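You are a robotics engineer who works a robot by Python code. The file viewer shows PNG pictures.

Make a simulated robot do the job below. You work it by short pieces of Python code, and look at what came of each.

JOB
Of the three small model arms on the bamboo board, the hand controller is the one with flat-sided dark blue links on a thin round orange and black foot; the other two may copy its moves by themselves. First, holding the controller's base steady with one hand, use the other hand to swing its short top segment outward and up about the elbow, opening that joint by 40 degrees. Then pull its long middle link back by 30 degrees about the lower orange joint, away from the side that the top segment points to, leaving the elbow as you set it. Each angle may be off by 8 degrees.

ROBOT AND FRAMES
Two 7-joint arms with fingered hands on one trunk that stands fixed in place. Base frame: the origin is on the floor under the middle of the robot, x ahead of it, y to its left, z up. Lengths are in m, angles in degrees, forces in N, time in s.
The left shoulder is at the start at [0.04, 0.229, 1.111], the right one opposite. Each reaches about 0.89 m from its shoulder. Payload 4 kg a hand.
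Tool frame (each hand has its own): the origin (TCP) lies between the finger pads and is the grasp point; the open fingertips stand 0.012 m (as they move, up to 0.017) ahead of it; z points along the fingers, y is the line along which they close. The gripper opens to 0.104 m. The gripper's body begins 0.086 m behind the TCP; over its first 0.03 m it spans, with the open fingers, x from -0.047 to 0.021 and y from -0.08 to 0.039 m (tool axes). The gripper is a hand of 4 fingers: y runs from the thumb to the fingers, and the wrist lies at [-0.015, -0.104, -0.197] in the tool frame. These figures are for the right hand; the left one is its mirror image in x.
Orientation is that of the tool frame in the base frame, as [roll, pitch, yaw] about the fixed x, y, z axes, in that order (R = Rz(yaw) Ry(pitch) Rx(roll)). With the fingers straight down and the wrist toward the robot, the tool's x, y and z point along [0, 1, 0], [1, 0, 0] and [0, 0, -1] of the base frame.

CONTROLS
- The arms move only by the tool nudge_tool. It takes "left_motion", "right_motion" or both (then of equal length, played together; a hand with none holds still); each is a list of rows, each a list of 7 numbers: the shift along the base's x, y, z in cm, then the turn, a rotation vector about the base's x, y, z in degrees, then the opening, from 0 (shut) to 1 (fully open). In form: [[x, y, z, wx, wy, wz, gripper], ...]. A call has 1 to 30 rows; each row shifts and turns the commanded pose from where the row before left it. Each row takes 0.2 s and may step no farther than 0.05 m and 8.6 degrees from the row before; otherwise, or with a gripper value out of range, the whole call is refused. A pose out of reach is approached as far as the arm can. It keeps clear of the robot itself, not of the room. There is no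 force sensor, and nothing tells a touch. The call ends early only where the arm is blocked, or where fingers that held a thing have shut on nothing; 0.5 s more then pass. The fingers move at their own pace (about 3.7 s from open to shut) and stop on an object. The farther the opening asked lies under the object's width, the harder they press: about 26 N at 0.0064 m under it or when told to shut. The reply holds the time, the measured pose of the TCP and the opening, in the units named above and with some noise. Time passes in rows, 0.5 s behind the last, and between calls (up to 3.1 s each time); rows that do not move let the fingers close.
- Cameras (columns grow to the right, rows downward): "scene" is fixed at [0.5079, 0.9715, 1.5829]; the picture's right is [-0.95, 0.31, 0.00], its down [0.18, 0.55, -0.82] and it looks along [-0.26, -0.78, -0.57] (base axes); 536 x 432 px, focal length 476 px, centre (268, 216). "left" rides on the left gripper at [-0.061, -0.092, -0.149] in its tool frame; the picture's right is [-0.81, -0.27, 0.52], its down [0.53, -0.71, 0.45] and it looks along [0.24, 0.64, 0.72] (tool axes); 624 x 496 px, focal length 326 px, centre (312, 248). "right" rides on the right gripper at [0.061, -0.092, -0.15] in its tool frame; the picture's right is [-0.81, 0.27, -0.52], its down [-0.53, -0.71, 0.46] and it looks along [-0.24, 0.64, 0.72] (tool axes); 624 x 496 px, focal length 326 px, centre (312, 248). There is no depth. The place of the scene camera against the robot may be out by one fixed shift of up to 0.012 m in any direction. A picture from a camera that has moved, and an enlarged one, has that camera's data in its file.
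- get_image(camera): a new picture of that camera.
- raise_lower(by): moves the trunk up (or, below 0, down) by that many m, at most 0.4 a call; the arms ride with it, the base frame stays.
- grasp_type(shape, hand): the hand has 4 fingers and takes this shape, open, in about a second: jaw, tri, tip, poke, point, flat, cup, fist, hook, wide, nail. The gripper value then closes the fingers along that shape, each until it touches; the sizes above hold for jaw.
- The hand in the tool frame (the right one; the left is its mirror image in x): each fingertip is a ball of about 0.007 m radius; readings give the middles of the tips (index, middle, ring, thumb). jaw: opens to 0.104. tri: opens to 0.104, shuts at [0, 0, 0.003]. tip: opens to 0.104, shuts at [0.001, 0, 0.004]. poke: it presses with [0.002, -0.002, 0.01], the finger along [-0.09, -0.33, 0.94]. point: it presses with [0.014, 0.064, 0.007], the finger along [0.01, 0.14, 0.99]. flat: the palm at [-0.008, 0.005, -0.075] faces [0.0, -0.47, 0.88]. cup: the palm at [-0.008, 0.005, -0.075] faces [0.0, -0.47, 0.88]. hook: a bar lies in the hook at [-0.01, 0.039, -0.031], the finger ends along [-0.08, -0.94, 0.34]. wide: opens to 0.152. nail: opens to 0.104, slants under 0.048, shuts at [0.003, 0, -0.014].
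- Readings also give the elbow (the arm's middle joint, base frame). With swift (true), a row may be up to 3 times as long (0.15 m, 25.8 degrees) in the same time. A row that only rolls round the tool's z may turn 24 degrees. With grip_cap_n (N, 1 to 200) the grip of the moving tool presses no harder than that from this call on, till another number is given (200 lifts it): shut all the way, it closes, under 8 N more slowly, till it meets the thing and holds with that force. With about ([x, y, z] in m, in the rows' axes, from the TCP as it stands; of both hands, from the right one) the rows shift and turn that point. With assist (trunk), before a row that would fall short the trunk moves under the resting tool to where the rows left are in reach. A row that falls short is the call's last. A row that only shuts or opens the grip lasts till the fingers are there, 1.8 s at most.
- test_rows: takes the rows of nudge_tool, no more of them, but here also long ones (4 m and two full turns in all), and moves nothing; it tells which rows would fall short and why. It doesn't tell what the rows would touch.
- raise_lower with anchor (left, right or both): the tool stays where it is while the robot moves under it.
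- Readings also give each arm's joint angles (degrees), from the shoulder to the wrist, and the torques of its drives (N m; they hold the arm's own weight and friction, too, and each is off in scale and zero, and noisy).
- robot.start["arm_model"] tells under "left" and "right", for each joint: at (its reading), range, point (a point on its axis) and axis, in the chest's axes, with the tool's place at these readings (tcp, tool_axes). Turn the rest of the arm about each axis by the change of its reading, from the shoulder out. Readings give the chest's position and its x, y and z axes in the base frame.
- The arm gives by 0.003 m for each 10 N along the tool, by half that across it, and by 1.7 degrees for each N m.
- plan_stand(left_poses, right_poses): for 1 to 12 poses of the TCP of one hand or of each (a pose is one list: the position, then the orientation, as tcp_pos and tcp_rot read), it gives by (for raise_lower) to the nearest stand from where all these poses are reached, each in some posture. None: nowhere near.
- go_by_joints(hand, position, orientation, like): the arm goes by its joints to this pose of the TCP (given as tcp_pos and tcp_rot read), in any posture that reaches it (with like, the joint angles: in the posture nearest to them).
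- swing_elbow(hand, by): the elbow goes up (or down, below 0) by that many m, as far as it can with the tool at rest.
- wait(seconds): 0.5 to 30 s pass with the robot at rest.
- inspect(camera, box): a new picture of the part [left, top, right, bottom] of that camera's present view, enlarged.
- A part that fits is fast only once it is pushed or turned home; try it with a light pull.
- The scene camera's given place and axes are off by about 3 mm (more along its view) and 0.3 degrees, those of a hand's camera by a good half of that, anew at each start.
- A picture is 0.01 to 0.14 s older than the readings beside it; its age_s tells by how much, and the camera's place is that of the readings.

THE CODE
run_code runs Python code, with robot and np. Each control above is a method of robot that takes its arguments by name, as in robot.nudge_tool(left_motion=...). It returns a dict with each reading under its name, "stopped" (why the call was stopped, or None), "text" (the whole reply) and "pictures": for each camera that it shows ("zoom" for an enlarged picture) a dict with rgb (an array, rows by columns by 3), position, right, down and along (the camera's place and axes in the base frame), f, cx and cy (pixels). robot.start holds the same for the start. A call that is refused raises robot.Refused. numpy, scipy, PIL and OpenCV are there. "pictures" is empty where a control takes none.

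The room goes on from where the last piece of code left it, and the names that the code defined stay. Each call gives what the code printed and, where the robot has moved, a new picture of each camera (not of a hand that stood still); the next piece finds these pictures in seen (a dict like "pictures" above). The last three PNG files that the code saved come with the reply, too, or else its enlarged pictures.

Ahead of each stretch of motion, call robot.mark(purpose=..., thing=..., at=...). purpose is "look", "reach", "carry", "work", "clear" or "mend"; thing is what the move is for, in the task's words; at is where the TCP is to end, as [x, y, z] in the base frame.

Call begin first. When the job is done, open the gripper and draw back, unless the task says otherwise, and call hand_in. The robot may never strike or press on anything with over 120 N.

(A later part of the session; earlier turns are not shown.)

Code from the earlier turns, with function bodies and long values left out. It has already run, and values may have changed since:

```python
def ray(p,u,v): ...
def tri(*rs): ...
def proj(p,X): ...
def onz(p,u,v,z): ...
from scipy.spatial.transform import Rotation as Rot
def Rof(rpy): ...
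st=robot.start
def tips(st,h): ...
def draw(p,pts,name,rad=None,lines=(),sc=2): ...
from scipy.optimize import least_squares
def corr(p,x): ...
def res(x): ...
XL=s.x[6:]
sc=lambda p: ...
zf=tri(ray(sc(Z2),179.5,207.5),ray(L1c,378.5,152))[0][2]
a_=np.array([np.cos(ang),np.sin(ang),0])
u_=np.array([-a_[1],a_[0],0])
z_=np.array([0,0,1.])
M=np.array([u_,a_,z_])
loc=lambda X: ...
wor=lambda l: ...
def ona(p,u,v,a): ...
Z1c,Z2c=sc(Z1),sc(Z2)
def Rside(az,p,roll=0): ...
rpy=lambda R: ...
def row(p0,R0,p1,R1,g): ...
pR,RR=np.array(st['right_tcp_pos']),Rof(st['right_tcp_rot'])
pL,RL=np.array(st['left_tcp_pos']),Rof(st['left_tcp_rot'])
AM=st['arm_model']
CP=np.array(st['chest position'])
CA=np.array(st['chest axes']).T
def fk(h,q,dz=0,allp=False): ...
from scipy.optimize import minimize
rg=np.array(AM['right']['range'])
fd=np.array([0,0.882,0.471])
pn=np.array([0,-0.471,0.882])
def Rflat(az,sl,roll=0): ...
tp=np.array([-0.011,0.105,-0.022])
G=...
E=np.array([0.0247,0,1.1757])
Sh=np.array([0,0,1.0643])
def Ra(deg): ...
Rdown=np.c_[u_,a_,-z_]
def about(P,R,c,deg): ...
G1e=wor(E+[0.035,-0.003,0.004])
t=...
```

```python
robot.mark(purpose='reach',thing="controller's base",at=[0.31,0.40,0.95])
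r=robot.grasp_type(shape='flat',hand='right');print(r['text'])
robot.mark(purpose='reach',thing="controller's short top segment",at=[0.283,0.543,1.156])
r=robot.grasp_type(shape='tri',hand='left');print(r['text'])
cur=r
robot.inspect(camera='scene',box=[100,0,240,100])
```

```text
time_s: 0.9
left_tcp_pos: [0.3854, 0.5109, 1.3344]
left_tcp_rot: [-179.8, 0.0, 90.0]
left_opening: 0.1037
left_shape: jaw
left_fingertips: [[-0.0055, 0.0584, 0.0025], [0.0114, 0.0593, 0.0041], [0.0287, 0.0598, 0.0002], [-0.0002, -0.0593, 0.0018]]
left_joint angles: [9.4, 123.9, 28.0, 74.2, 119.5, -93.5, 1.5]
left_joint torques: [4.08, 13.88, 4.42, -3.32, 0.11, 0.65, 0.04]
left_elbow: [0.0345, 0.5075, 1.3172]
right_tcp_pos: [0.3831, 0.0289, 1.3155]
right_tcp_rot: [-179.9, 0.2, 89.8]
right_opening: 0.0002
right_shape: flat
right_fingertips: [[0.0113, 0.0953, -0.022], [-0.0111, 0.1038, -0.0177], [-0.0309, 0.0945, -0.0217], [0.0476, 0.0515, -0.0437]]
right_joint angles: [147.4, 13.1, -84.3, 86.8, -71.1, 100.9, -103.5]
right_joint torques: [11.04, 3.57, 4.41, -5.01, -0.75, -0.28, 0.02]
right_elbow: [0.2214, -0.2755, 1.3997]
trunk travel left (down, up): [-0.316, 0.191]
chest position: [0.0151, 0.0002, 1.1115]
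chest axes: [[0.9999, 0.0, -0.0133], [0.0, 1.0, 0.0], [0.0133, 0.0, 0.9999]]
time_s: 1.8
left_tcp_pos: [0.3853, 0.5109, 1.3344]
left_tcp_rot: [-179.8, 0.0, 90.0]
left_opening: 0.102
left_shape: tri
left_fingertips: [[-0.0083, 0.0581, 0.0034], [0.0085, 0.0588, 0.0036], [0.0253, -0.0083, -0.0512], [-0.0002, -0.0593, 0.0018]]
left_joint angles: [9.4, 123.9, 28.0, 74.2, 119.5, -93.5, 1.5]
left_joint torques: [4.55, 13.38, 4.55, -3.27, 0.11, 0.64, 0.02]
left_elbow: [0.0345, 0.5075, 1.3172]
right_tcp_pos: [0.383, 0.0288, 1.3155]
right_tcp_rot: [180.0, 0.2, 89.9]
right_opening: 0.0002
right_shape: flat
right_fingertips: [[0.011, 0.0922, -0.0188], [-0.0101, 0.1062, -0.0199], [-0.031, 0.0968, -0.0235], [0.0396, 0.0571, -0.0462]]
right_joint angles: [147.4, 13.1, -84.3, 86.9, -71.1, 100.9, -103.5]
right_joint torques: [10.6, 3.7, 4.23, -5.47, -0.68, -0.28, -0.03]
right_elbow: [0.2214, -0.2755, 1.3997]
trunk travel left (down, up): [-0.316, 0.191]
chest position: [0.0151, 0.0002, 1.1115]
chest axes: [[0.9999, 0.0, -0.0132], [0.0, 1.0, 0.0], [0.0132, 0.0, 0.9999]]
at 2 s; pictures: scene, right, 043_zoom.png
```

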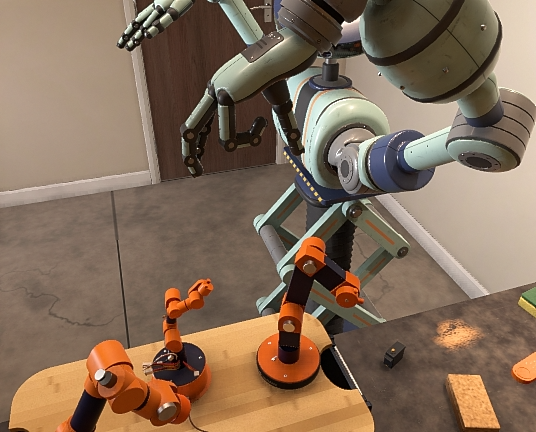

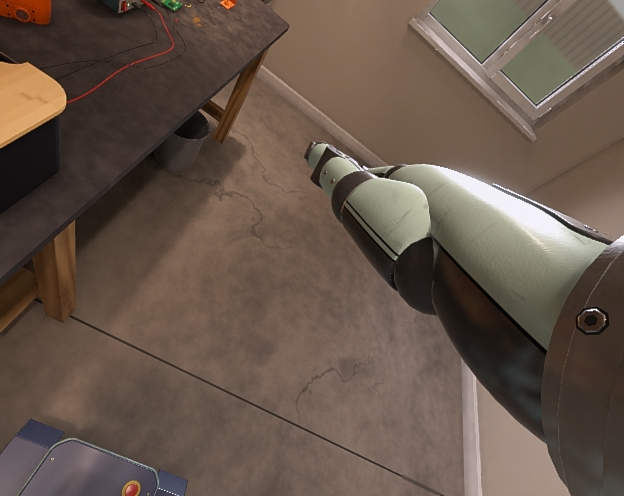

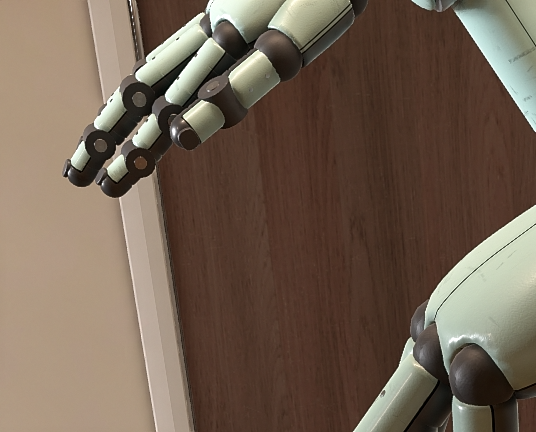

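```python
def pose(r,h): return np.array(r[h+'_tcp_pos']),Rof(r[h+'_tcp_rot'])
ft=np.array(cur['right_fingertips'])
def ik(h,P,R,q0):
    rg=np.array(AM[h]['range'])
    def f(q):
        p,r=fk(h,q);T=Rot.from_rotvec([0,0.0131,0]).as_matrix();p=T@p+[-0.0007,0,-0.001];r=T@r
        return np.r_[(p-P)*1000,Rot.from_matrix(r@R.T).as_rotvec(degrees=True),(q-q0)*0.002]
    s=least_squares(f,np.clip(q0,rg[:,0]+.1,rg[:,1]-.1),bounds=rg.T);return np.round(s.x),np.round(np.abs(s.fun[:6]).max(),2)
for az in(84,87,90):
  for sl in(12,15,18):
    R=Rflat(az,sl,7.5);G=np.array([0.329,0.4915,0.988])-R@ft[1]
    t=robot.test_rows(right_motion=[row(pR,RR,G+[0,-0.025,0.03],R,1),row(G+[0,-0.025,0.03],R,G-[0,0,.008],R,1)])
    print(az,sl,t['text'].split('\n')[0][:130]);print((G+ft@R.T).round(4).tolist(),ik('right',G,R,np.array([80,-20,-80,70,-90,10,-150.])))
```

```text
84 12 every row is in reach
[[0.3059, 0.4813, 0.9858], [0.329, 0.4915, 0.988], [0.3483, 0.4788, 0.9862], [0.2745, 0.4438, 1.006]] (array([  96.,  -22.,  -96.,   83., -109.,   33., -141.]), np.float64(0.0))
84 15 every row is in reach
[[0.3059, 0.4812, 0.9865], [0.329, 0.4915, 0.988], [0.3483, 0.4787, 0.9868], [0.2746, 0.4448, 1.0087]] (array([  98.,  -23.,  -95.,   81., -102.,   35., -144.]), np.float64(0.0))
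84 18 every row is in reach
[[0.3059, 0.4811, 0.9871], [0.329, 0.4915, 0.988], [0.3483, 0.4787, 0.9873], [0.2747, 0.446, 1.0114]] (array([  93.,  -23.,  -90.,   80., -104.,   43., -148.]), np.float64(1.43))
87 12 every row is in reach
[[0.3065, 0.4801, 0.9858], [0.329, 0.4915, 0.988], [0.349, 0.4798, 0.9862], [0.277, 0.441, 1.006]] (array([  96.,  -22.,  -96.,   81., -101.,   31., -150.]), np.float64(0.0))
87 15 every row is in reach
[[0.3065, 0.48, 0.9865], [0.329, 0.4915, 0.988], [0.349, 0.4798, 0.9868], [0.2771, 0.442, 1.0087]] (array([  98.,  -23.,  -95.,   79.,  -96.,   34., -153.]), np.float64(0.0))
87 18 every row is in reach
[[0.3065, 0.4799, 0.9871], [0.329, 0.4915, 0.988], [0.349, 0.4797, 0.9873], [0.2771, 0.4432, 1.0114]] (array([  93.,  -23.,  -90.,   78.,  -98.,   42., -156.]), np.float64(0.9))
90 12 every row is in reach
[[0.3071, 0.4789, 0.9858], [0.329, 0.4915, 0.988], [0.3496, 0.4809, 0.9862], [0.2797, 0.4384, 1.006]] (array([  94.,  -21.,  -95.,   79.,  -94.,   31., -160.]), np.float64(0.0))
90 15 every row is in reach
[[0.3071, 0.4788, 0.9865], [0.329, 0.4915, 0.988], [0.3496, 0.4808, 0.9868], [0.2797, 0.4394, 1.0087]] (array([  95.,  -22.,  -94.,   77.,  -91.,   36., -162.]), np.float64(0.0))
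90 18 every row is in reach
[[0.3071, 0.4788, 0.9871], [0.329, 0.4915, 0.988], [0.3496, 0.4808, 0.9873], [0.2797, 0.4406, 1.0114]] (array([  93.,  -23.,  -90.,   76.,  -93.,   42., -163.]), np.float64(0.7))
at 2 s; pictures: scene
```

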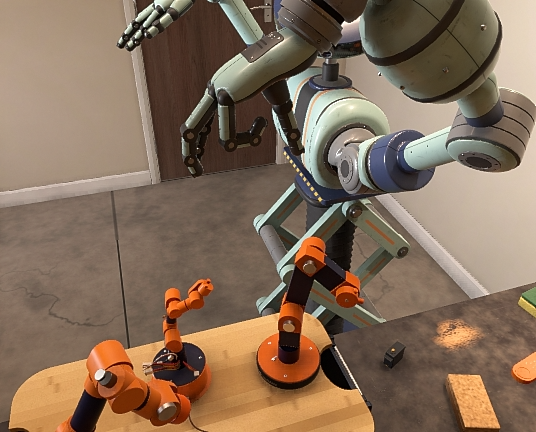

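```python
def ease(n):
    t=np.linspace(0,1,n+1);return 0.5*t+0.5*(3*t*t-2*t**3)
def interp(p0,R0,p1,R1,n):
    w=Rot.from_matrix(R1@R0.T).as_rotvec()
    return [(p0+(p1-p0)*s,Rot.from_rotvec(w*s).as_matrix()@R0) for s in ease(n)]
def rows(way,g):
    n=len(way)-1;g=np.broadcast_to(g,(n,))
    return [row(*way[i],*way[i+1],g[i]) for i in range(n)]
RF=Rflat(85,14,7.5);GF=np.array([0.330,0.4915,0.9895])-RF@ft[1]
G1,R1=about(G1e,Rdown,wor(E),-40)
n=17
wr=interp(*pose(cur,'right'),GF+[0,-0.02,0.028],RF,n);wl=interp(*pose(cur,'left'),G1-0.06*R1[:,2],R1,n)
print(np.array([p+R@ft[1] for p,R in wr]))
t=robot.test_rows(right_motion=rows(wr,1),left_motion=rows(wl,0.5));print(t['text'])
if 'short' not in t['text']:
    robot.mark(purpose='reach',thing="controller's base (right hand) and short top segment (left hand)",at=[float(x) for x in GF])
    cur=robot.nudge_tool(right_motion=rows(wr,1),left_motion=rows(wl,0.5));print(cur['text']);print(wr[-1][0],rpy(RF),wl[-1][0],rpy(R1))
```

```text
[[0.4892 0.0186 1.3354]
 [0.4867 0.0356 1.324 ]
 [0.4833 0.057  1.3096]
 [0.4786 0.0824 1.2927]
 [0.4728 0.111  1.2737]
 [0.4655 0.1422 1.253 ]
 [0.4569 0.1752 1.2311]
 [0.4469 0.2092 1.2084]
 [0.4357 0.2436 1.1853]
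 [0.4235 0.2776 1.1621]
 [0.4105 0.3106 1.1392]
 [0.3971 0.3419 1.1169]
 [0.3836 0.3711 1.0957]
 [0.3705 0.3977 1.0759]
 [0.3582 0.4214 1.0578]
 [0.3471 0.4417 1.0418]
 [0.3376 0.4585 1.0282]
 [0.33   0.4715 1.0175]]
every row is in reach
left fingertips at the last pose, as now bent (base frame): [[0.28, 0.608, 1.206], [0.27, 0.615, 1.194], [0.197, 0.577, 1.226], [0.22, 0.508, 1.201]]
right fingertips at the last pose, as now bent (base frame): [[0.305, 0.462, 1.017], [0.328, 0.473, 1.018], [0.349, 0.46, 1.017], [0.274, 0.425, 1.039]]
time_s: 6.5
left_tcp_pos: [0.2476, 0.5621, 1.2026]
left_tcp_rot: [180.0, 39.8, 152.5]
left_opening: 0.0515
left_shape: tri
left_fingertips: [[-0.0097, 0.0337, 0.0045], [0.0084, 0.0327, 0.0029], [0.0251, -0.0082, -0.0544], [0.0006, -0.0334, 0.0029]]
left_joint angles: [93.8, 128.8, -43.0, 119.9, 99.6, -83.0, 71.5]
left_joint torques: [-5.7, -2.14, 4.85, -2.63, -0.27, 0.8, 0.03]
left_elbow: [-0.1605, 0.5116, 1.1223]
right_tcp_pos: [0.3022, 0.3769, 0.9746]
right_tcp_rot: [165.7, -7.5, 173.2]
right_opening: 0.0002
right_shape: flat
right_fingertips: [[0.0109, 0.0929, -0.0206], [-0.0101, 0.1062, -0.0199], [-0.0334, 0.0972, -0.024], [0.0396, 0.0571, -0.0462]]
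right_joint angles: [98.9, -18.6, -92.0, 85.8, -101.4, 36.8, -145.2]
right_joint torques: [15.0, 2.9, 9.12, -1.15, -0.26, -0.9, 0.0]
right_elbow: [0.3519, -0.0864, 1.1565]
left joints allow a turn about the tool's z of: [150.0, -140.0]
right joints allow a turn about the tool's z of: [30.0, -10.0]
trunk travel left (down, up): [-0.316, 0.191]
chest position: [0.0149, 0.0002, 1.1116]
chest axes: [[0.9999, 0.0, -0.013], [0.0, 1.0, 0.0], [0.013, 0.0, 0.9999]]
[0.3027 0.3758 0.9742] [np.float64(166.0131717795553), np.float64(-7.275993807141461), np.float64(173.17576775909436)] [0.2476 0.5609 1.2022] [np.float64(180.0), np.float64(40.00000000000001), np.float64(152.29999999999998)]
at 6 s; pictures: scene, right, left
```

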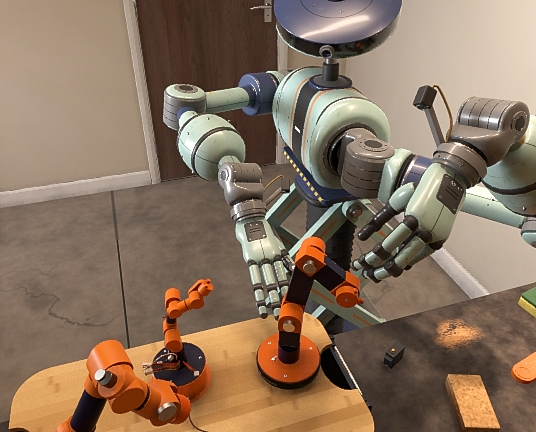

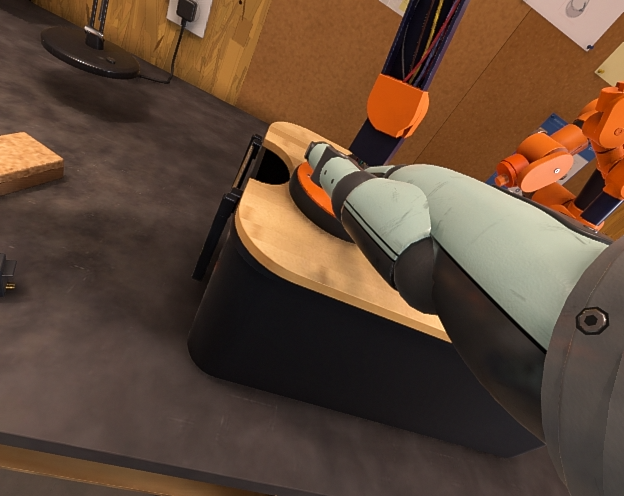

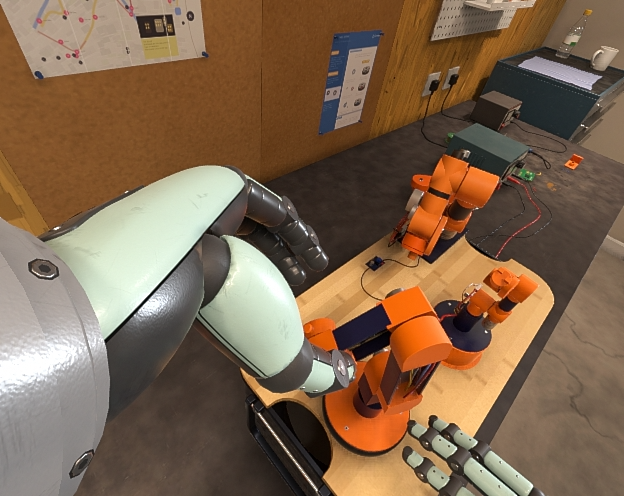

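```python
def box(c,d,s0,s1,w,a0,a1):
    n=np.cross(d,a_);L=[]
    for a in(a0,a1): L.append([c+d*s+n*k*w+a_*a for s,k in[(s0,1),(s1,1),(s1,-1),(s0,-1),(s0,1)]])
    for s in(s0,s1):
        for k in(1,-1): L.append([c+d*s+n*k*w+a_*a for a in(a0,a1)])
    return L
def circ(c,e1,e2,r): return [c+r*(e1*np.cos(t)+e2*np.sin(t)) for t in np.linspace(0,2*np.pi,40)]
def model(dsh=0,de=0):
    S=wor(Sh);Ew=S+Ra(dsh)@(wor(E)-S);d1=(Ew-S)/np.linalg.norm(Ew-S);d2=Ra(-40+dsh+de)@u_
    L=box(S,d1,0.012,0.088,0.015,-0.032,-0.014)+box(Ew,d2,0.011,0.051,0.015,-0.011,0.005)
    L+=[circ(wor([0,0,.9812]),u_,a_,0.0485),circ(wor([0,0,.9812]),u_,a_,0.017),circ(wor([0,0,1.011]),u_,a_,0.017),circ(Ew+0.014*a_,u_,z_,0.008),circ(S+0.018*a_,u_,z_,0.008),circ(Ew-0.035*a_,u_,z_,0.017),circ(Ew+d2*0.067+0.02*a_,u_,z_,0.013)]
    return L
ZL=robot.inspect(camera='left',box=[270,270,520,470])['pictures']['zoom']
ZS=robot.inspect(camera='scene',box=[220,225,420,395])['pictures']['zoom']
ZR=robot.inspect(camera='right',box=[220,0,540,250])['pictures']['zoom']
T=np.r_[tips(cur,'left'),tips(cur,'right')]
draw(ZL,T,'m1.png',0.007,model());draw(sc(ZS),T,'m2.png',0.007,model());draw(ZR,T[4:],'m3.png',0.007,model())
print(T)
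```

```text
[[0.2723 0.5872 1.2054]
 [0.2586 0.5932 1.195 ]
 [0.1958 0.5798 1.2283]
 [0.2334 0.5318 1.2   ]
 [0.3071 0.4619 1.0186]
 [0.3296 0.4723 1.0184]
 [0.3517 0.4599 1.0171]
 [0.276  0.4242 1.0381]]
at 6 s; pictures: m1.png, m2.png, m3.png
```

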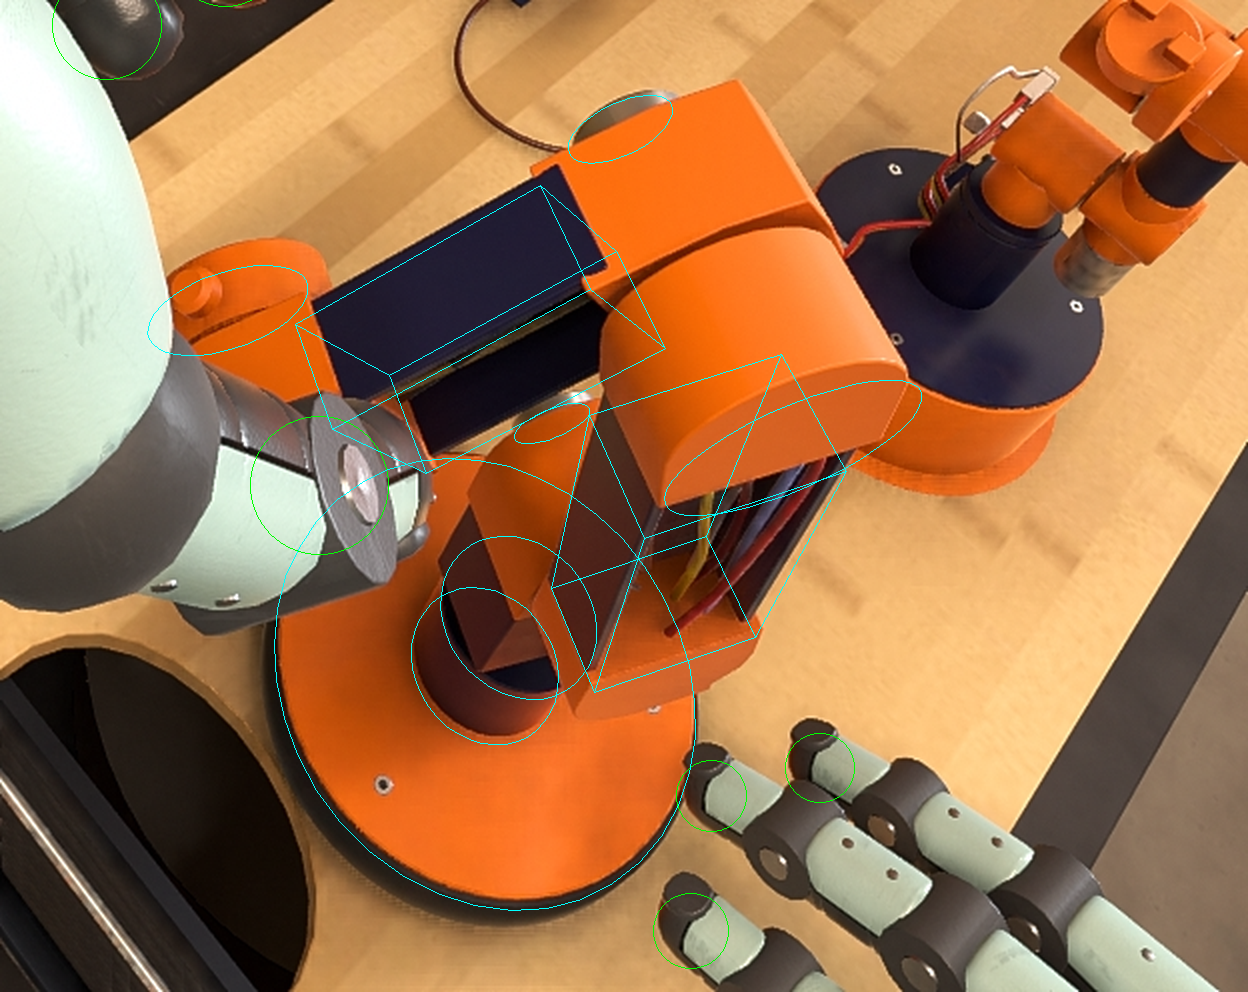

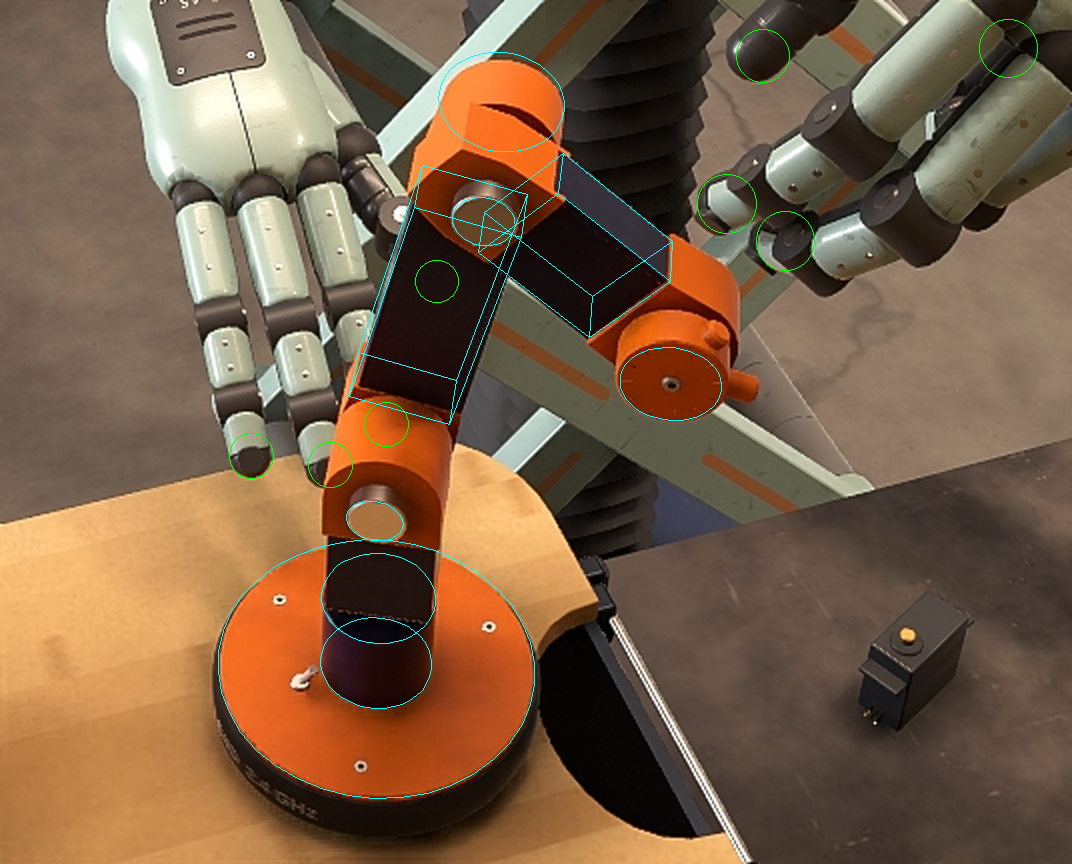

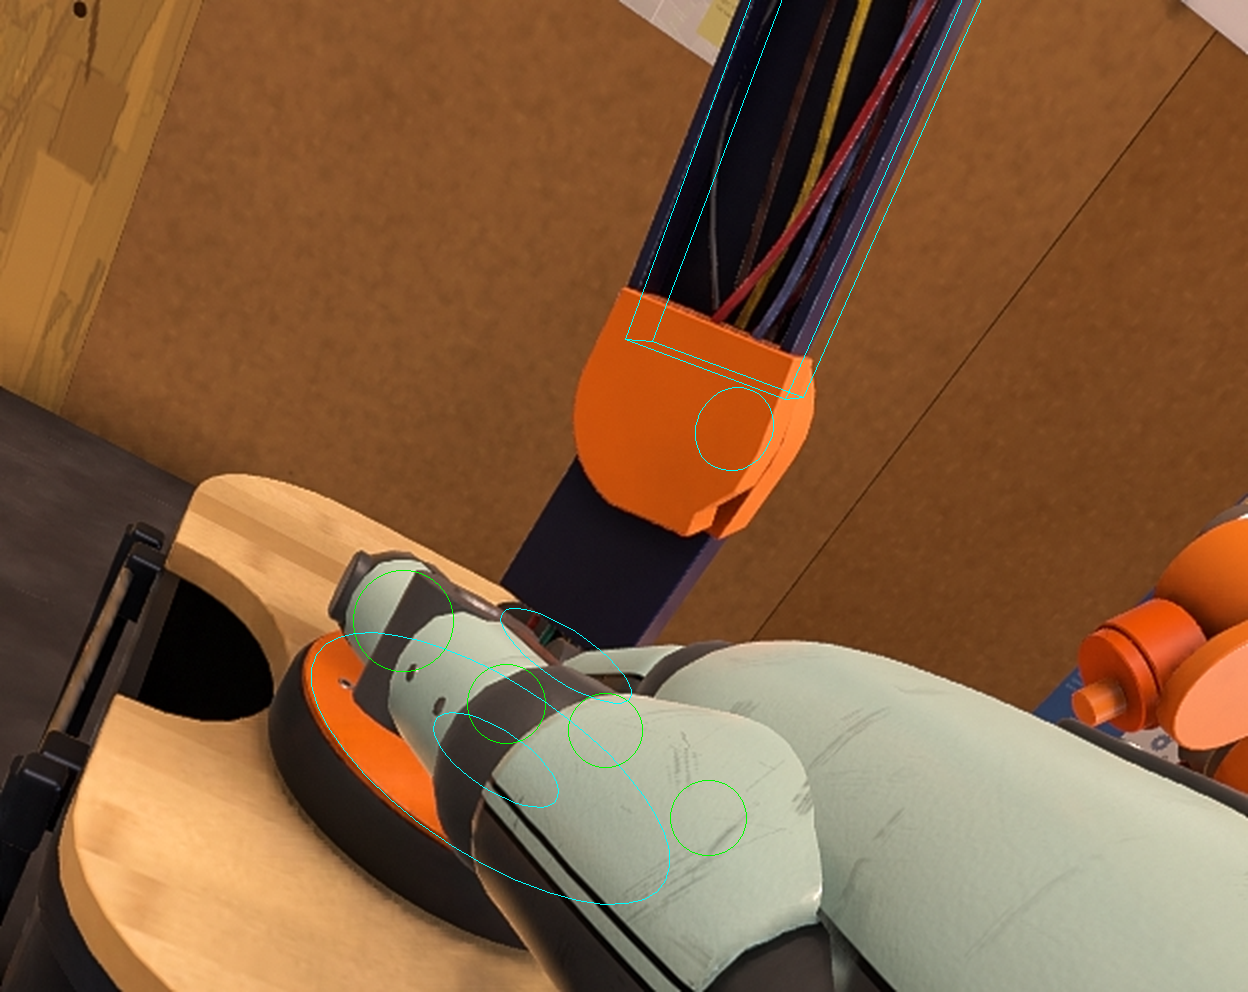

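```python
cmdR=wr[-1];cmdL=wl[-1];n=8
e=ease(n)
wr=[(cmdR[0]+np.array([0.0005,0.021*np.sin(min(1,s/0.8)*np.pi/2),-0.035*s]),RF) for s in e]
wl=interp(*cmdL,G1,R1,n)
tq0=np.array(cur['right_joint torques'])
t=robot.test_rows(right_motion=rows(wr,1),left_motion=rows(wl,0.4));print(t['text'])
if 'short' not in t['text']:
    robot.mark(purpose='reach',thing="controller's base (right hand) and short top segment (left hand)",at=[float(x) for x in wr[-1][0]])
    cur=robot.nudge_tool(right_motion=rows(wr,1),left_motion=rows(wl,0.4));print(cur['text']);cmdR=wr[-1];cmdL=wl[-1];print(cmdR[0],cmdL[0])
def look(dsh=0,de=0,lb=[230,200,624,496]):
    global ZL,ZS,ZR
    ZL=robot.inspect(camera='left',box=lb)['pictures']['zoom']
    ZS=robot.inspect(camera='scene',box=[200,205,420,395])['pictures']['zoom']
    T=np.r_[tips(cur,'left'),tips(cur,'right')]
    draw(ZL,T,'m1.png',0.007,model(dsh,de));draw(sc(ZS),T,'m2.png',0.007,model(dsh,de));print(loc(T))
look()
```

```text
every row is in reach
left fingertips at the last pose, as now bent (base frame): [[0.304, 0.567, 1.159], [0.292, 0.574, 1.148], [0.229, 0.561, 1.182], [0.267, 0.511, 1.154]]
right fingertips at the last pose, as now bent (base frame): [[0.305, 0.483, 0.984], [0.328, 0.494, 0.983], [0.35, 0.481, 0.982], [0.274, 0.446, 1.004]]
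time_s: 8.6
left_tcp_pos: [0.2798, 0.5443, 1.1561]
left_tcp_rot: [179.8, 39.8, 152.4]
left_opening: 0.0419
left_shape: tri
left_fingertips: [[-0.0089, 0.0282, 0.0046], [0.0089, 0.0277, 0.0036], [0.0253, -0.008, -0.0556], [0.0, -0.0291, 0.0033]]
left_joint angles: [94.7, 129.8, -52.4, 127.7, 93.9, -74.9, 77.3]
left_joint torques: [-4.34, -1.37, 4.84, -3.03, -0.28, 0.69, 0.03]
left_elbow: [-0.1654, 0.5084, 1.1123]
right_tcp_pos: [0.3004, 0.3968, 0.9412]
right_tcp_rot: [165.0, -7.4, 173.4]
right_opening: 0.0002
right_shape: flat
right_fingertips: [[0.0112, 0.0946, -0.0221], [-0.0094, 0.107, -0.0206], [-0.0314, 0.0995, -0.0244], [0.0396, 0.0571, -0.0462]]
right_joint angles: [92.5, -22.2, -92.8, 81.1, -106.6, 36.9, -146.7]
right_joint torques: [13.23, 1.09, 7.06, -0.73, -0.09, -0.39, 0.07]
right_elbow: [0.3467, -0.0661, 1.1234]
left joints allow a turn about the tool's z of: [170.0, -140.0]
right joints allow a turn about the tool's z of: [10.0, -10.0]
trunk travel left (down, up): [-0.316, 0.191]
chest position: [0.0143, -0.0015, 1.111]
chest axes: [[0.9999, 0.0, -0.0128], [0.0, 1.0, 0.0004], [0.0128, -0.0004, 0.9999]]
[0.3032 0.3968 0.9392] [0.2817 0.543  1.1563]
[[ 0.0467  0.0255  1.1583]
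 [ 0.061   0.025   1.1477]
 [ 0.1114 -0.011   1.1826]
 [ 0.0542 -0.0318  1.1535]
 [ 0.0053 -0.0457  0.9881]
 [-0.0095 -0.0267  0.9872]
 [-0.0331 -0.0265  0.9861]
 [ 0.0146 -0.0948  1.0052]]
at 9 s; pictures: scene, right, left, m1.png, m2.png
```

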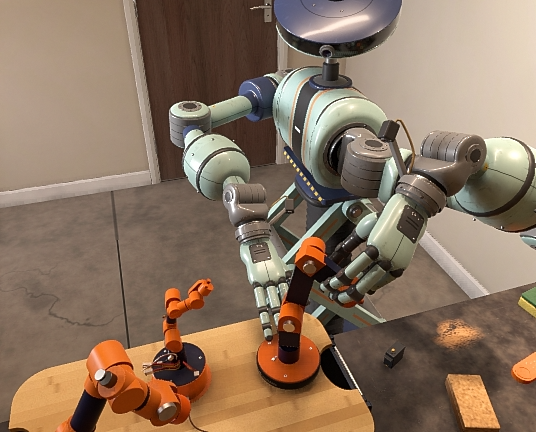

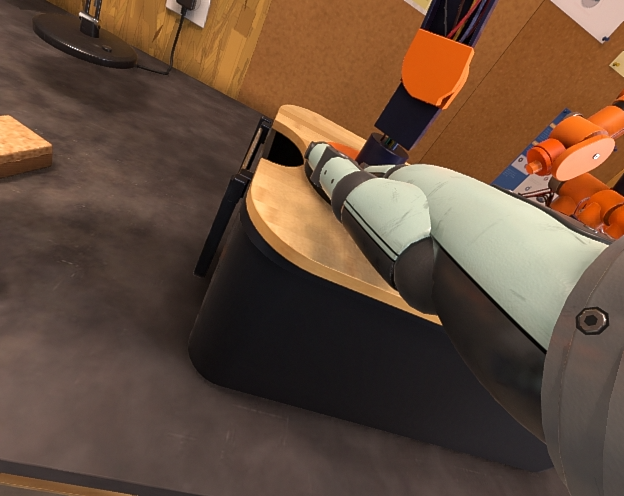

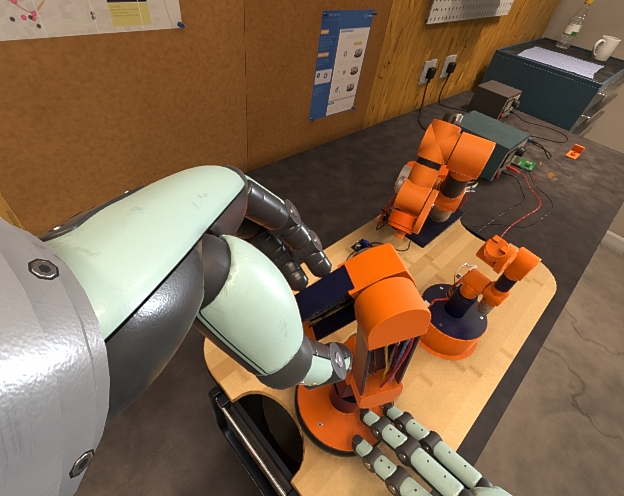

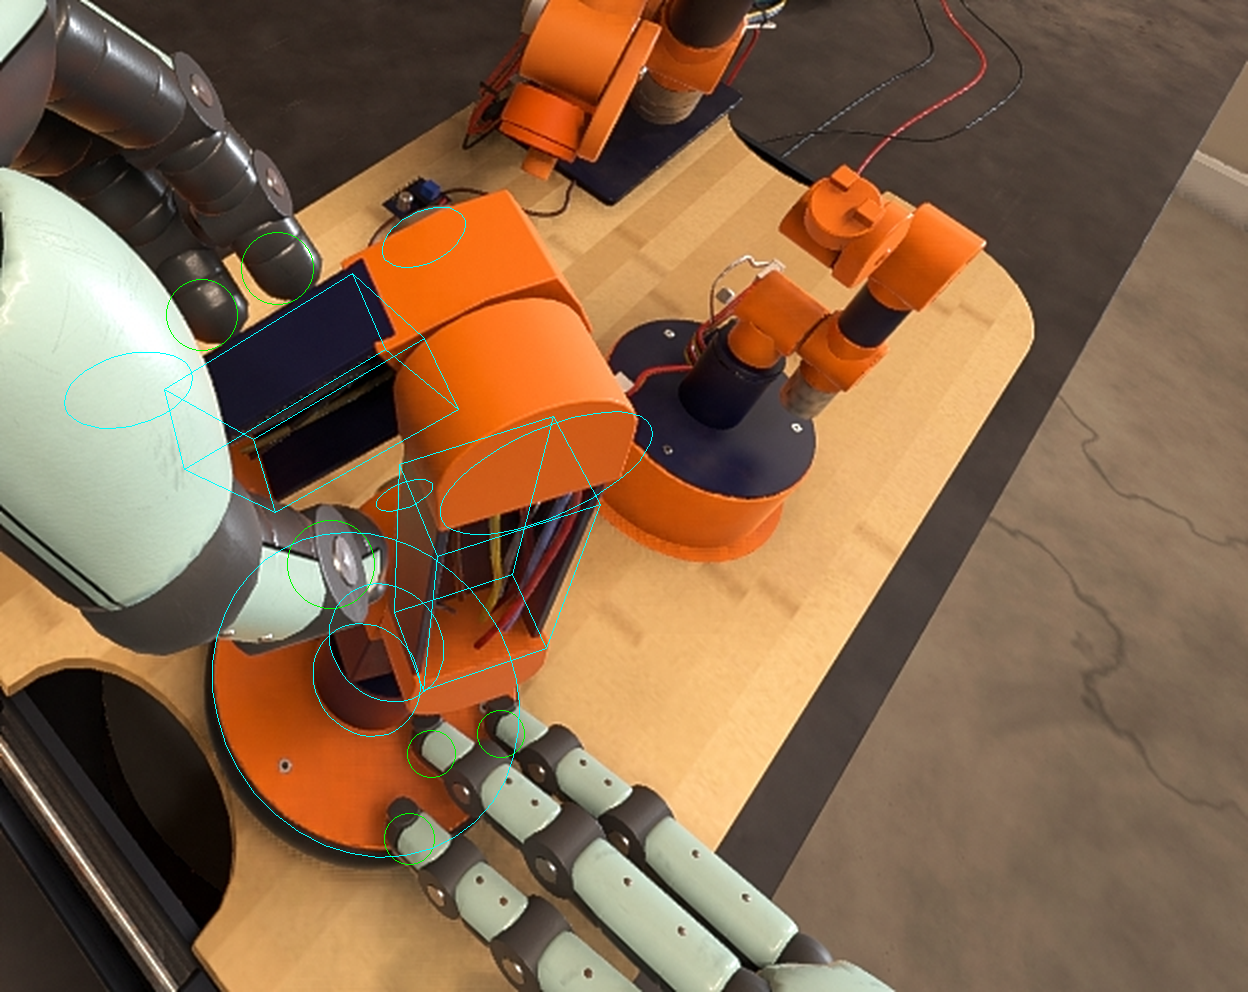

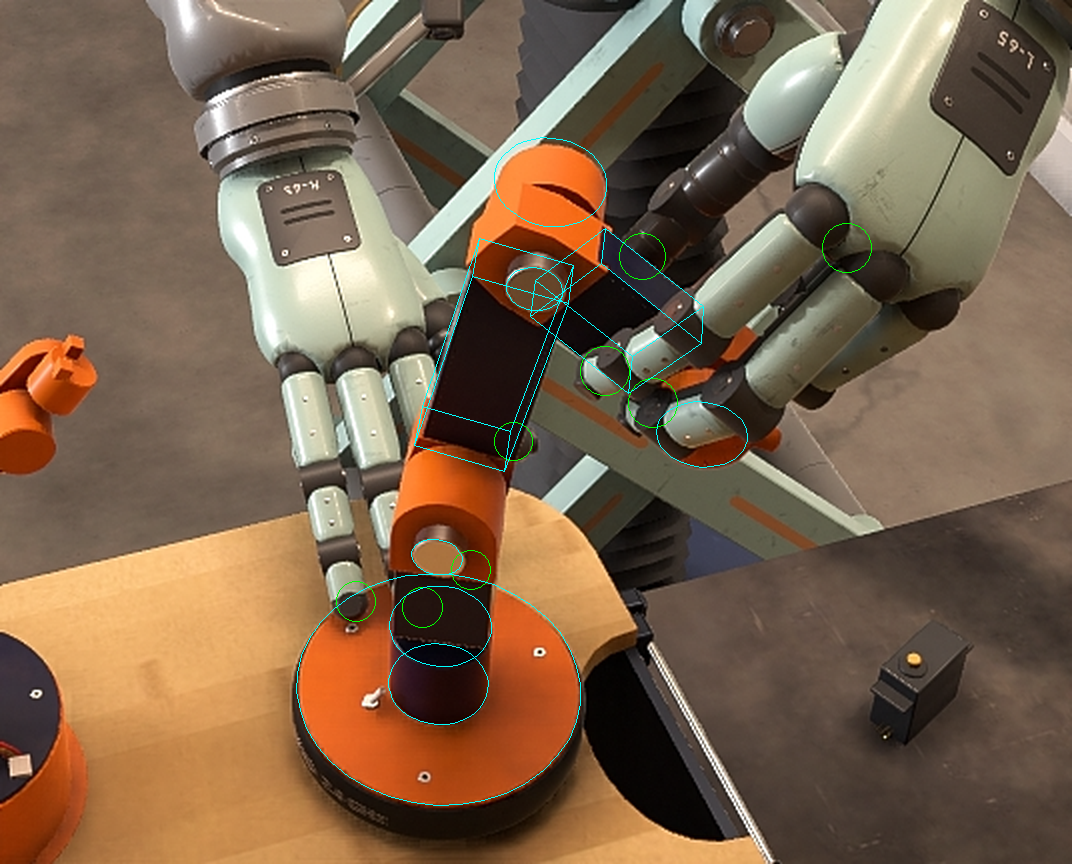

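```python
n=8
fr=np.r_[0,0.3,0.7,1,1,1,1,1,1]
wr=[(cmdR[0]+np.array([0,0,-0.007*s]),RF) for s in fr]
wl=[(cmdL[0]-0.002*u_*s,R1) for s in fr]
gl=[0.35,0.3,0.2,0,0,0,0,0]
t=robot.test_rows(right_motion=rows(wr,1),left_motion=rows(wl,gl));print(t['text'])
if 'short' not in t['text']:
    robot.mark(purpose='reach',thing="controller's short top segment",at=[float(x) for x in G1])
    cur=robot.nudge_tool(right_motion=rows(wr,1),left_motion=rows(wl,gl));print(cur['text']);cmdR=wr[-1];cmdL=wl[-1];print(cmdR[0],cmdL[0])
    look()
```

```text
every row is in reach
left fingertips at the last pose, as now bent (base frame): [[0.304, 0.562, 1.159], [0.292, 0.568, 1.148], [0.23, 0.56, 1.182], [0.271, 0.515, 1.154]]
right fingertips at the last pose, as now bent (base frame): [[0.305, 0.484, 0.978], [0.328, 0.495, 0.977], [0.349, 0.483, 0.977], [0.274, 0.446, 0.997]]
time_s: 11.7
left_tcp_pos: [0.2831, 0.5426, 1.155]
left_tcp_rot: [179.0, 39.8, 152.4]
left_opening: 0.0105
left_shape: tri
left_fingertips: [[-0.0088, 0.0105, 0.0015], [0.007, 0.0106, 0.0045], [0.0254, -0.0053, -0.0648], [0.0, -0.0048, -0.0003]]
left_joint angles: [94.5, 129.8, -52.3, 128.5, 92.8, -74.6, 78.2]
left_joint torques: [-4.77, -1.83, 5.68, -2.47, 0.82, 0.81, 0.22]
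left_elbow: [-0.1664, 0.5059, 1.1134]
right_tcp_pos: [0.3017, 0.3988, 0.9411]
right_tcp_rot: [163.2, -7.2, 173.9]
right_opening: 0.0957
right_shape: flat
right_fingertips: [[0.0106, 0.0966, -0.0254], [-0.0104, 0.1056, -0.0186], [-0.0326, 0.0979, -0.024], [0.0396, 0.0571, -0.0462]]
right_joint angles: [91.7, -21.6, -93.3, 82.1, -109.2, 35.0, -145.5]
right_joint torques: [11.02, 1.38, 1.96, -0.63, 0.64, 1.94, 0.22]
right_elbow: [0.3505, -0.0733, 1.1194]
left joints allow a turn about the tool's z of: [170.0, -140.0]
right joints allow a turn about the tool's z of: [10.0, -10.0]
trunk travel left (down, up): [-0.316, 0.191]
chest position: [0.0143, -0.0013, 1.1109]
chest axes: [[0.9999, 0.0, -0.0127], [0.0, 1.0, 0.0002], [0.0127, -0.0002, 0.9999]]
[0.3032 0.3968 0.9322] [0.2835 0.5421 1.1563]
[[ 0.0451  0.0078  1.1596]
 [ 0.0553  0.008   1.1472]
 [ 0.1136 -0.0092  1.1884]
 [ 0.0528 -0.0075  1.1552]
 [ 0.0044 -0.0437  0.9943]
 [-0.0106 -0.0263  0.9877]
 [-0.0347 -0.0264  0.9879]
 [ 0.014  -0.0946  1.0063]]
at 12 s; pictures: scene, right, left, m1.png, m2.png
```

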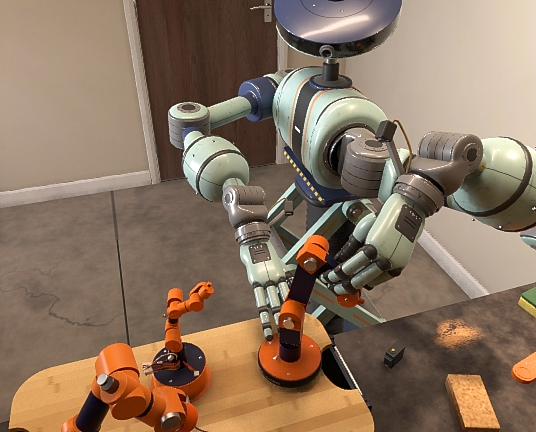

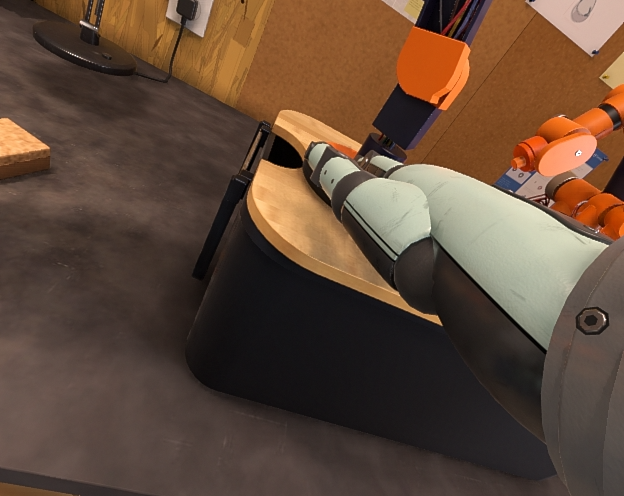

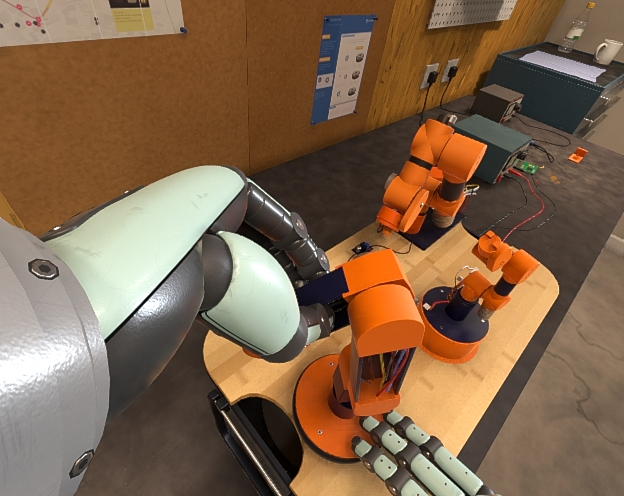

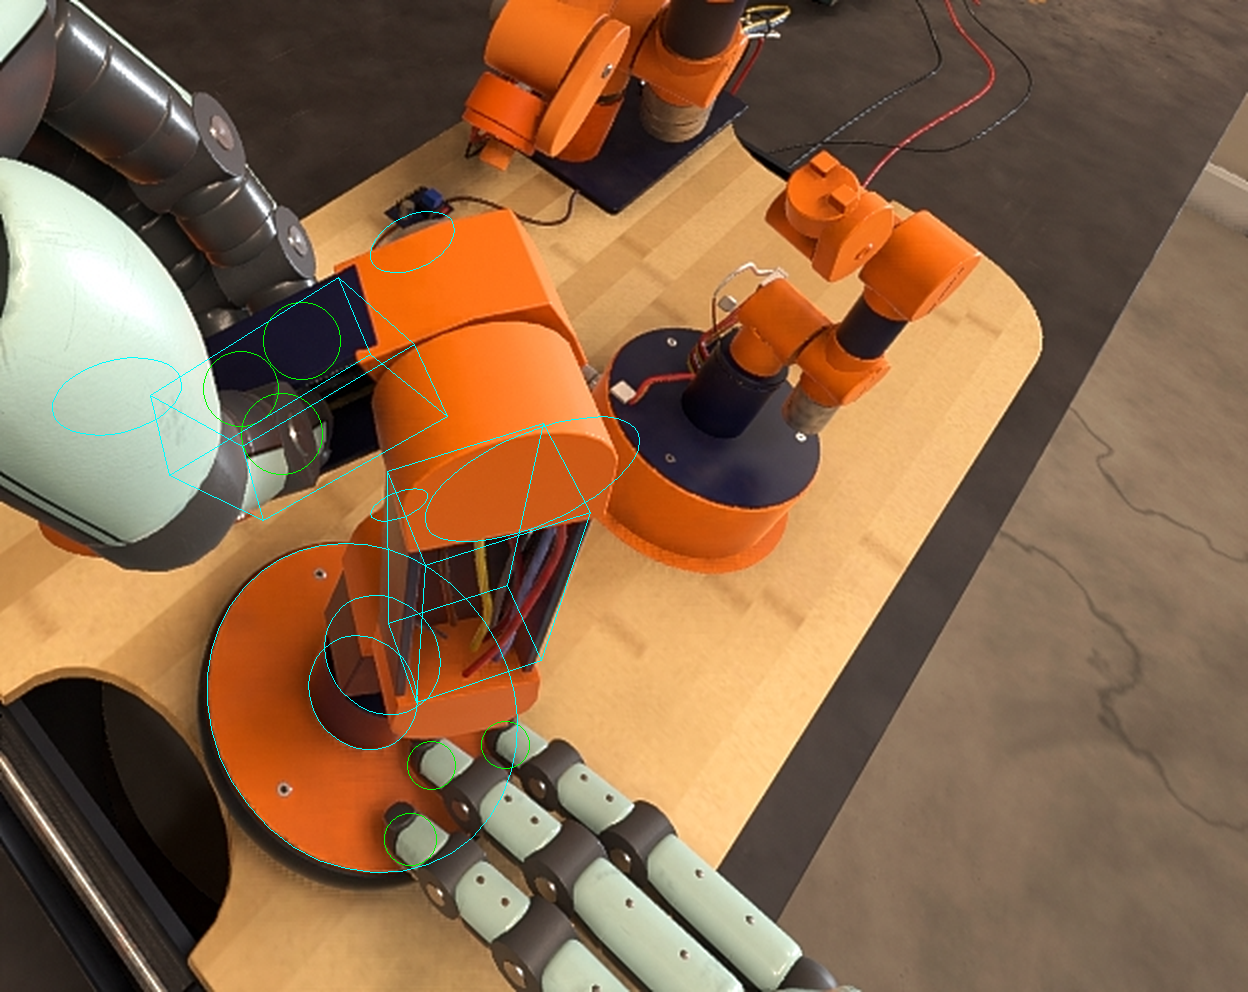

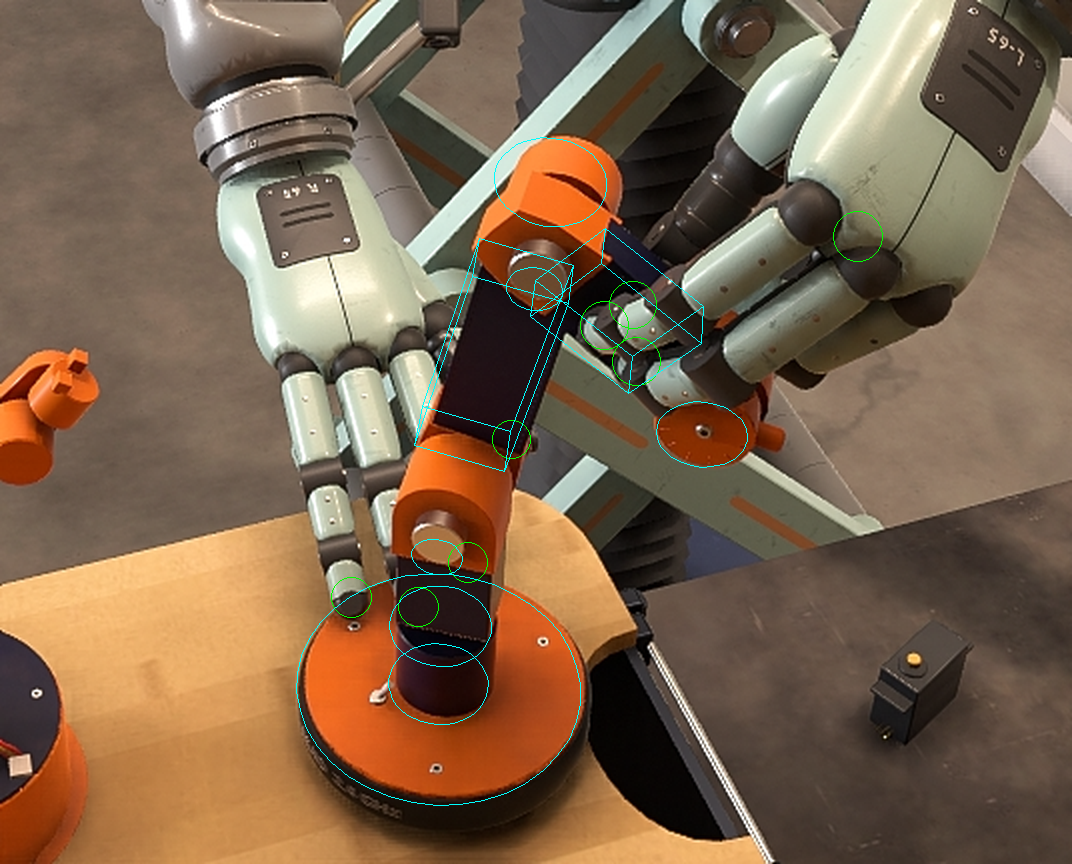

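```python
Y1=robot.inspect(camera='scene',box=[280,230,370,315])['pictures']['zoom']
Y2=robot.inspect(camera='scene',box=[245,295,335,395])['pictures']['zoom']
Y3=robot.inspect(camera='left',box=[270,240,450,470])['pictures']['zoom']
import os;print(sorted(os.listdir('.')))
```

```text
['.link', '.mark', '.new', '.shown', 'h1.png', 'h2.png', 'h3.png', 'm1.png', 'm2.png', 'm3.png', 'now.json', 'pics', 'printed.txt']
at 12 s; pictures: 071_zoom.png, 072_zoom.png, 073_zoom.png
```

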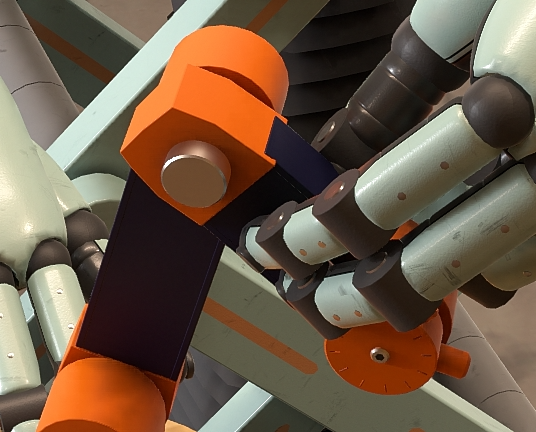

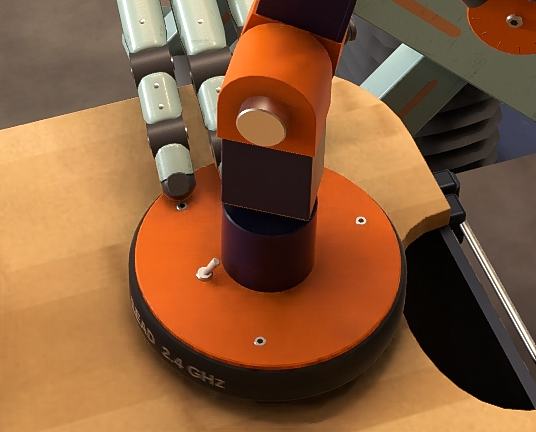

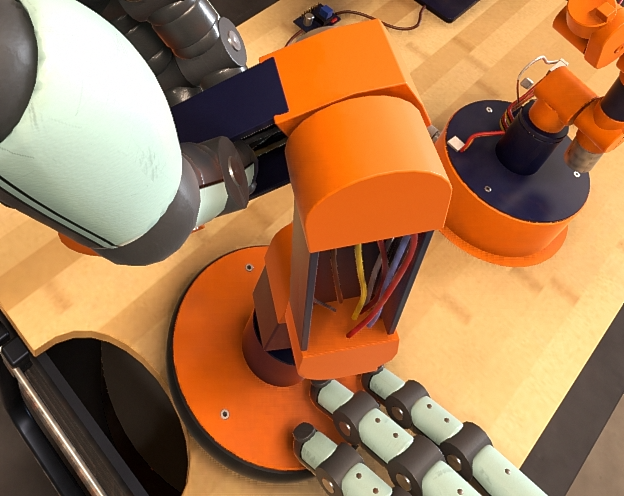

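```python
F={'A':(0,onz(Z2c,179.5,207.5,zf)),'B':(0,onz(Z2c,357.5,230.5,zf)),'C':(0,onz(Z2c,248.5,349,zf)),'sw':(0,ona(Z2c,198,277,.0118)),'sk':(0,ona(Z2c,261,141,.018)),
'brL':(0,ona(Z2c,220,216,.009)),'brR':(0,ona(Z2c,309,226,.009)),
'ek':(1,ona(Z1c,190,196,.014)),'lb':(1,ona(Z1c,66,361,-.014)),
'c1':(2,ona(Z1c,114,167,.007)),'c2':(2,ona(Z1c,122,121,-.0124)),'c3':(2,ona(Z1c,170,124,.007)),'c4':(2,ona(Z1c,177,78,-.0124)),'ht':(2,ona(Z1c,272,175,.007)),'hb':(2,ona(Z1c,195,238,.007)),'dial':(2,ona(Z1c,378,358,.02)),'wt':(2,ona(Z1c,375,258,.007)),'wb':(2,ona(Z1c,293,318,.007))}
Ob=wor([0,0,0.964])
def place(x,b,X):
    if b>=2: X=wor(E)+Ra(x[7])@(X-wor(E))
    if b>=1: X=wor(Sh)+Ra(x[6])@(X-wor(Sh))
    return Ob+(x[:3]/1000)@M+Rot.from_rotvec(np.radians(x[3:6])@M).as_matrix()@(X-Ob)
def fit(obs,x0=None,flat=False):
    def f(x):
        r=[]
        for p,w,d in obs:
            for k,uv in d.items():
                X=place(x,*F[k]);r+=list((proj(p,X)[0]-uv)*((X-p['position'])@p['along'])/p['f']*1000/w)
        return np.r_[r,x[2:5]*(100 if flat else 0.05)]
    s=least_squares(f,np.zeros(8) if x0 is None else x0)
    print('du,da,dz mm',s.x[:3].round(1),'rot u,a,z',s.x[3:6].round(1),'shoulder back',s.x[6].round(1),'elbow open',s.x[7].round(1),'rms',np.sqrt(np.mean(s.fun**2)).round(2));return s.x
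ob=[(sc(Y1),.3,{'ek':(193,181),'lb':(77,346),'c1':(121,151),'c2':(135,109),'c3':(175,109),'c4':(188,65),'ht':(276,162),'hb':(201,224),'dial':(380,355)}),
(sc(Y2),.3,{'A':(181.5,206.5),'B':(360.5,220.5),'C':(260,341.5),'sw':(204,274),'sk':(261,128),'brL':(222,203),'brR':(310,219)})]
x=fit(ob)
x=fit(ob+[(corr(Y3,XL*0),1.5,{'B':(225,414),'C':(249.5,267.5),'c3':(382,20),'c4':(411,88),'ht':(258,57)})])
```

```text
du,da,dz mm [ 1.9 -2.5  0.7] rot u,a,z [-0.8  1.2 -0.2] shoulder back -2.0 elbow open -0.9 rms 3.27
du,da,dz mm [ 2.  -1.4  2.1] rot u,a,z [-0.6  1.2 -0.2] shoulder back -1.9 elbow open -0.9 rms 2.95
at 12 s; pictures: none, as the robot has not moved
```

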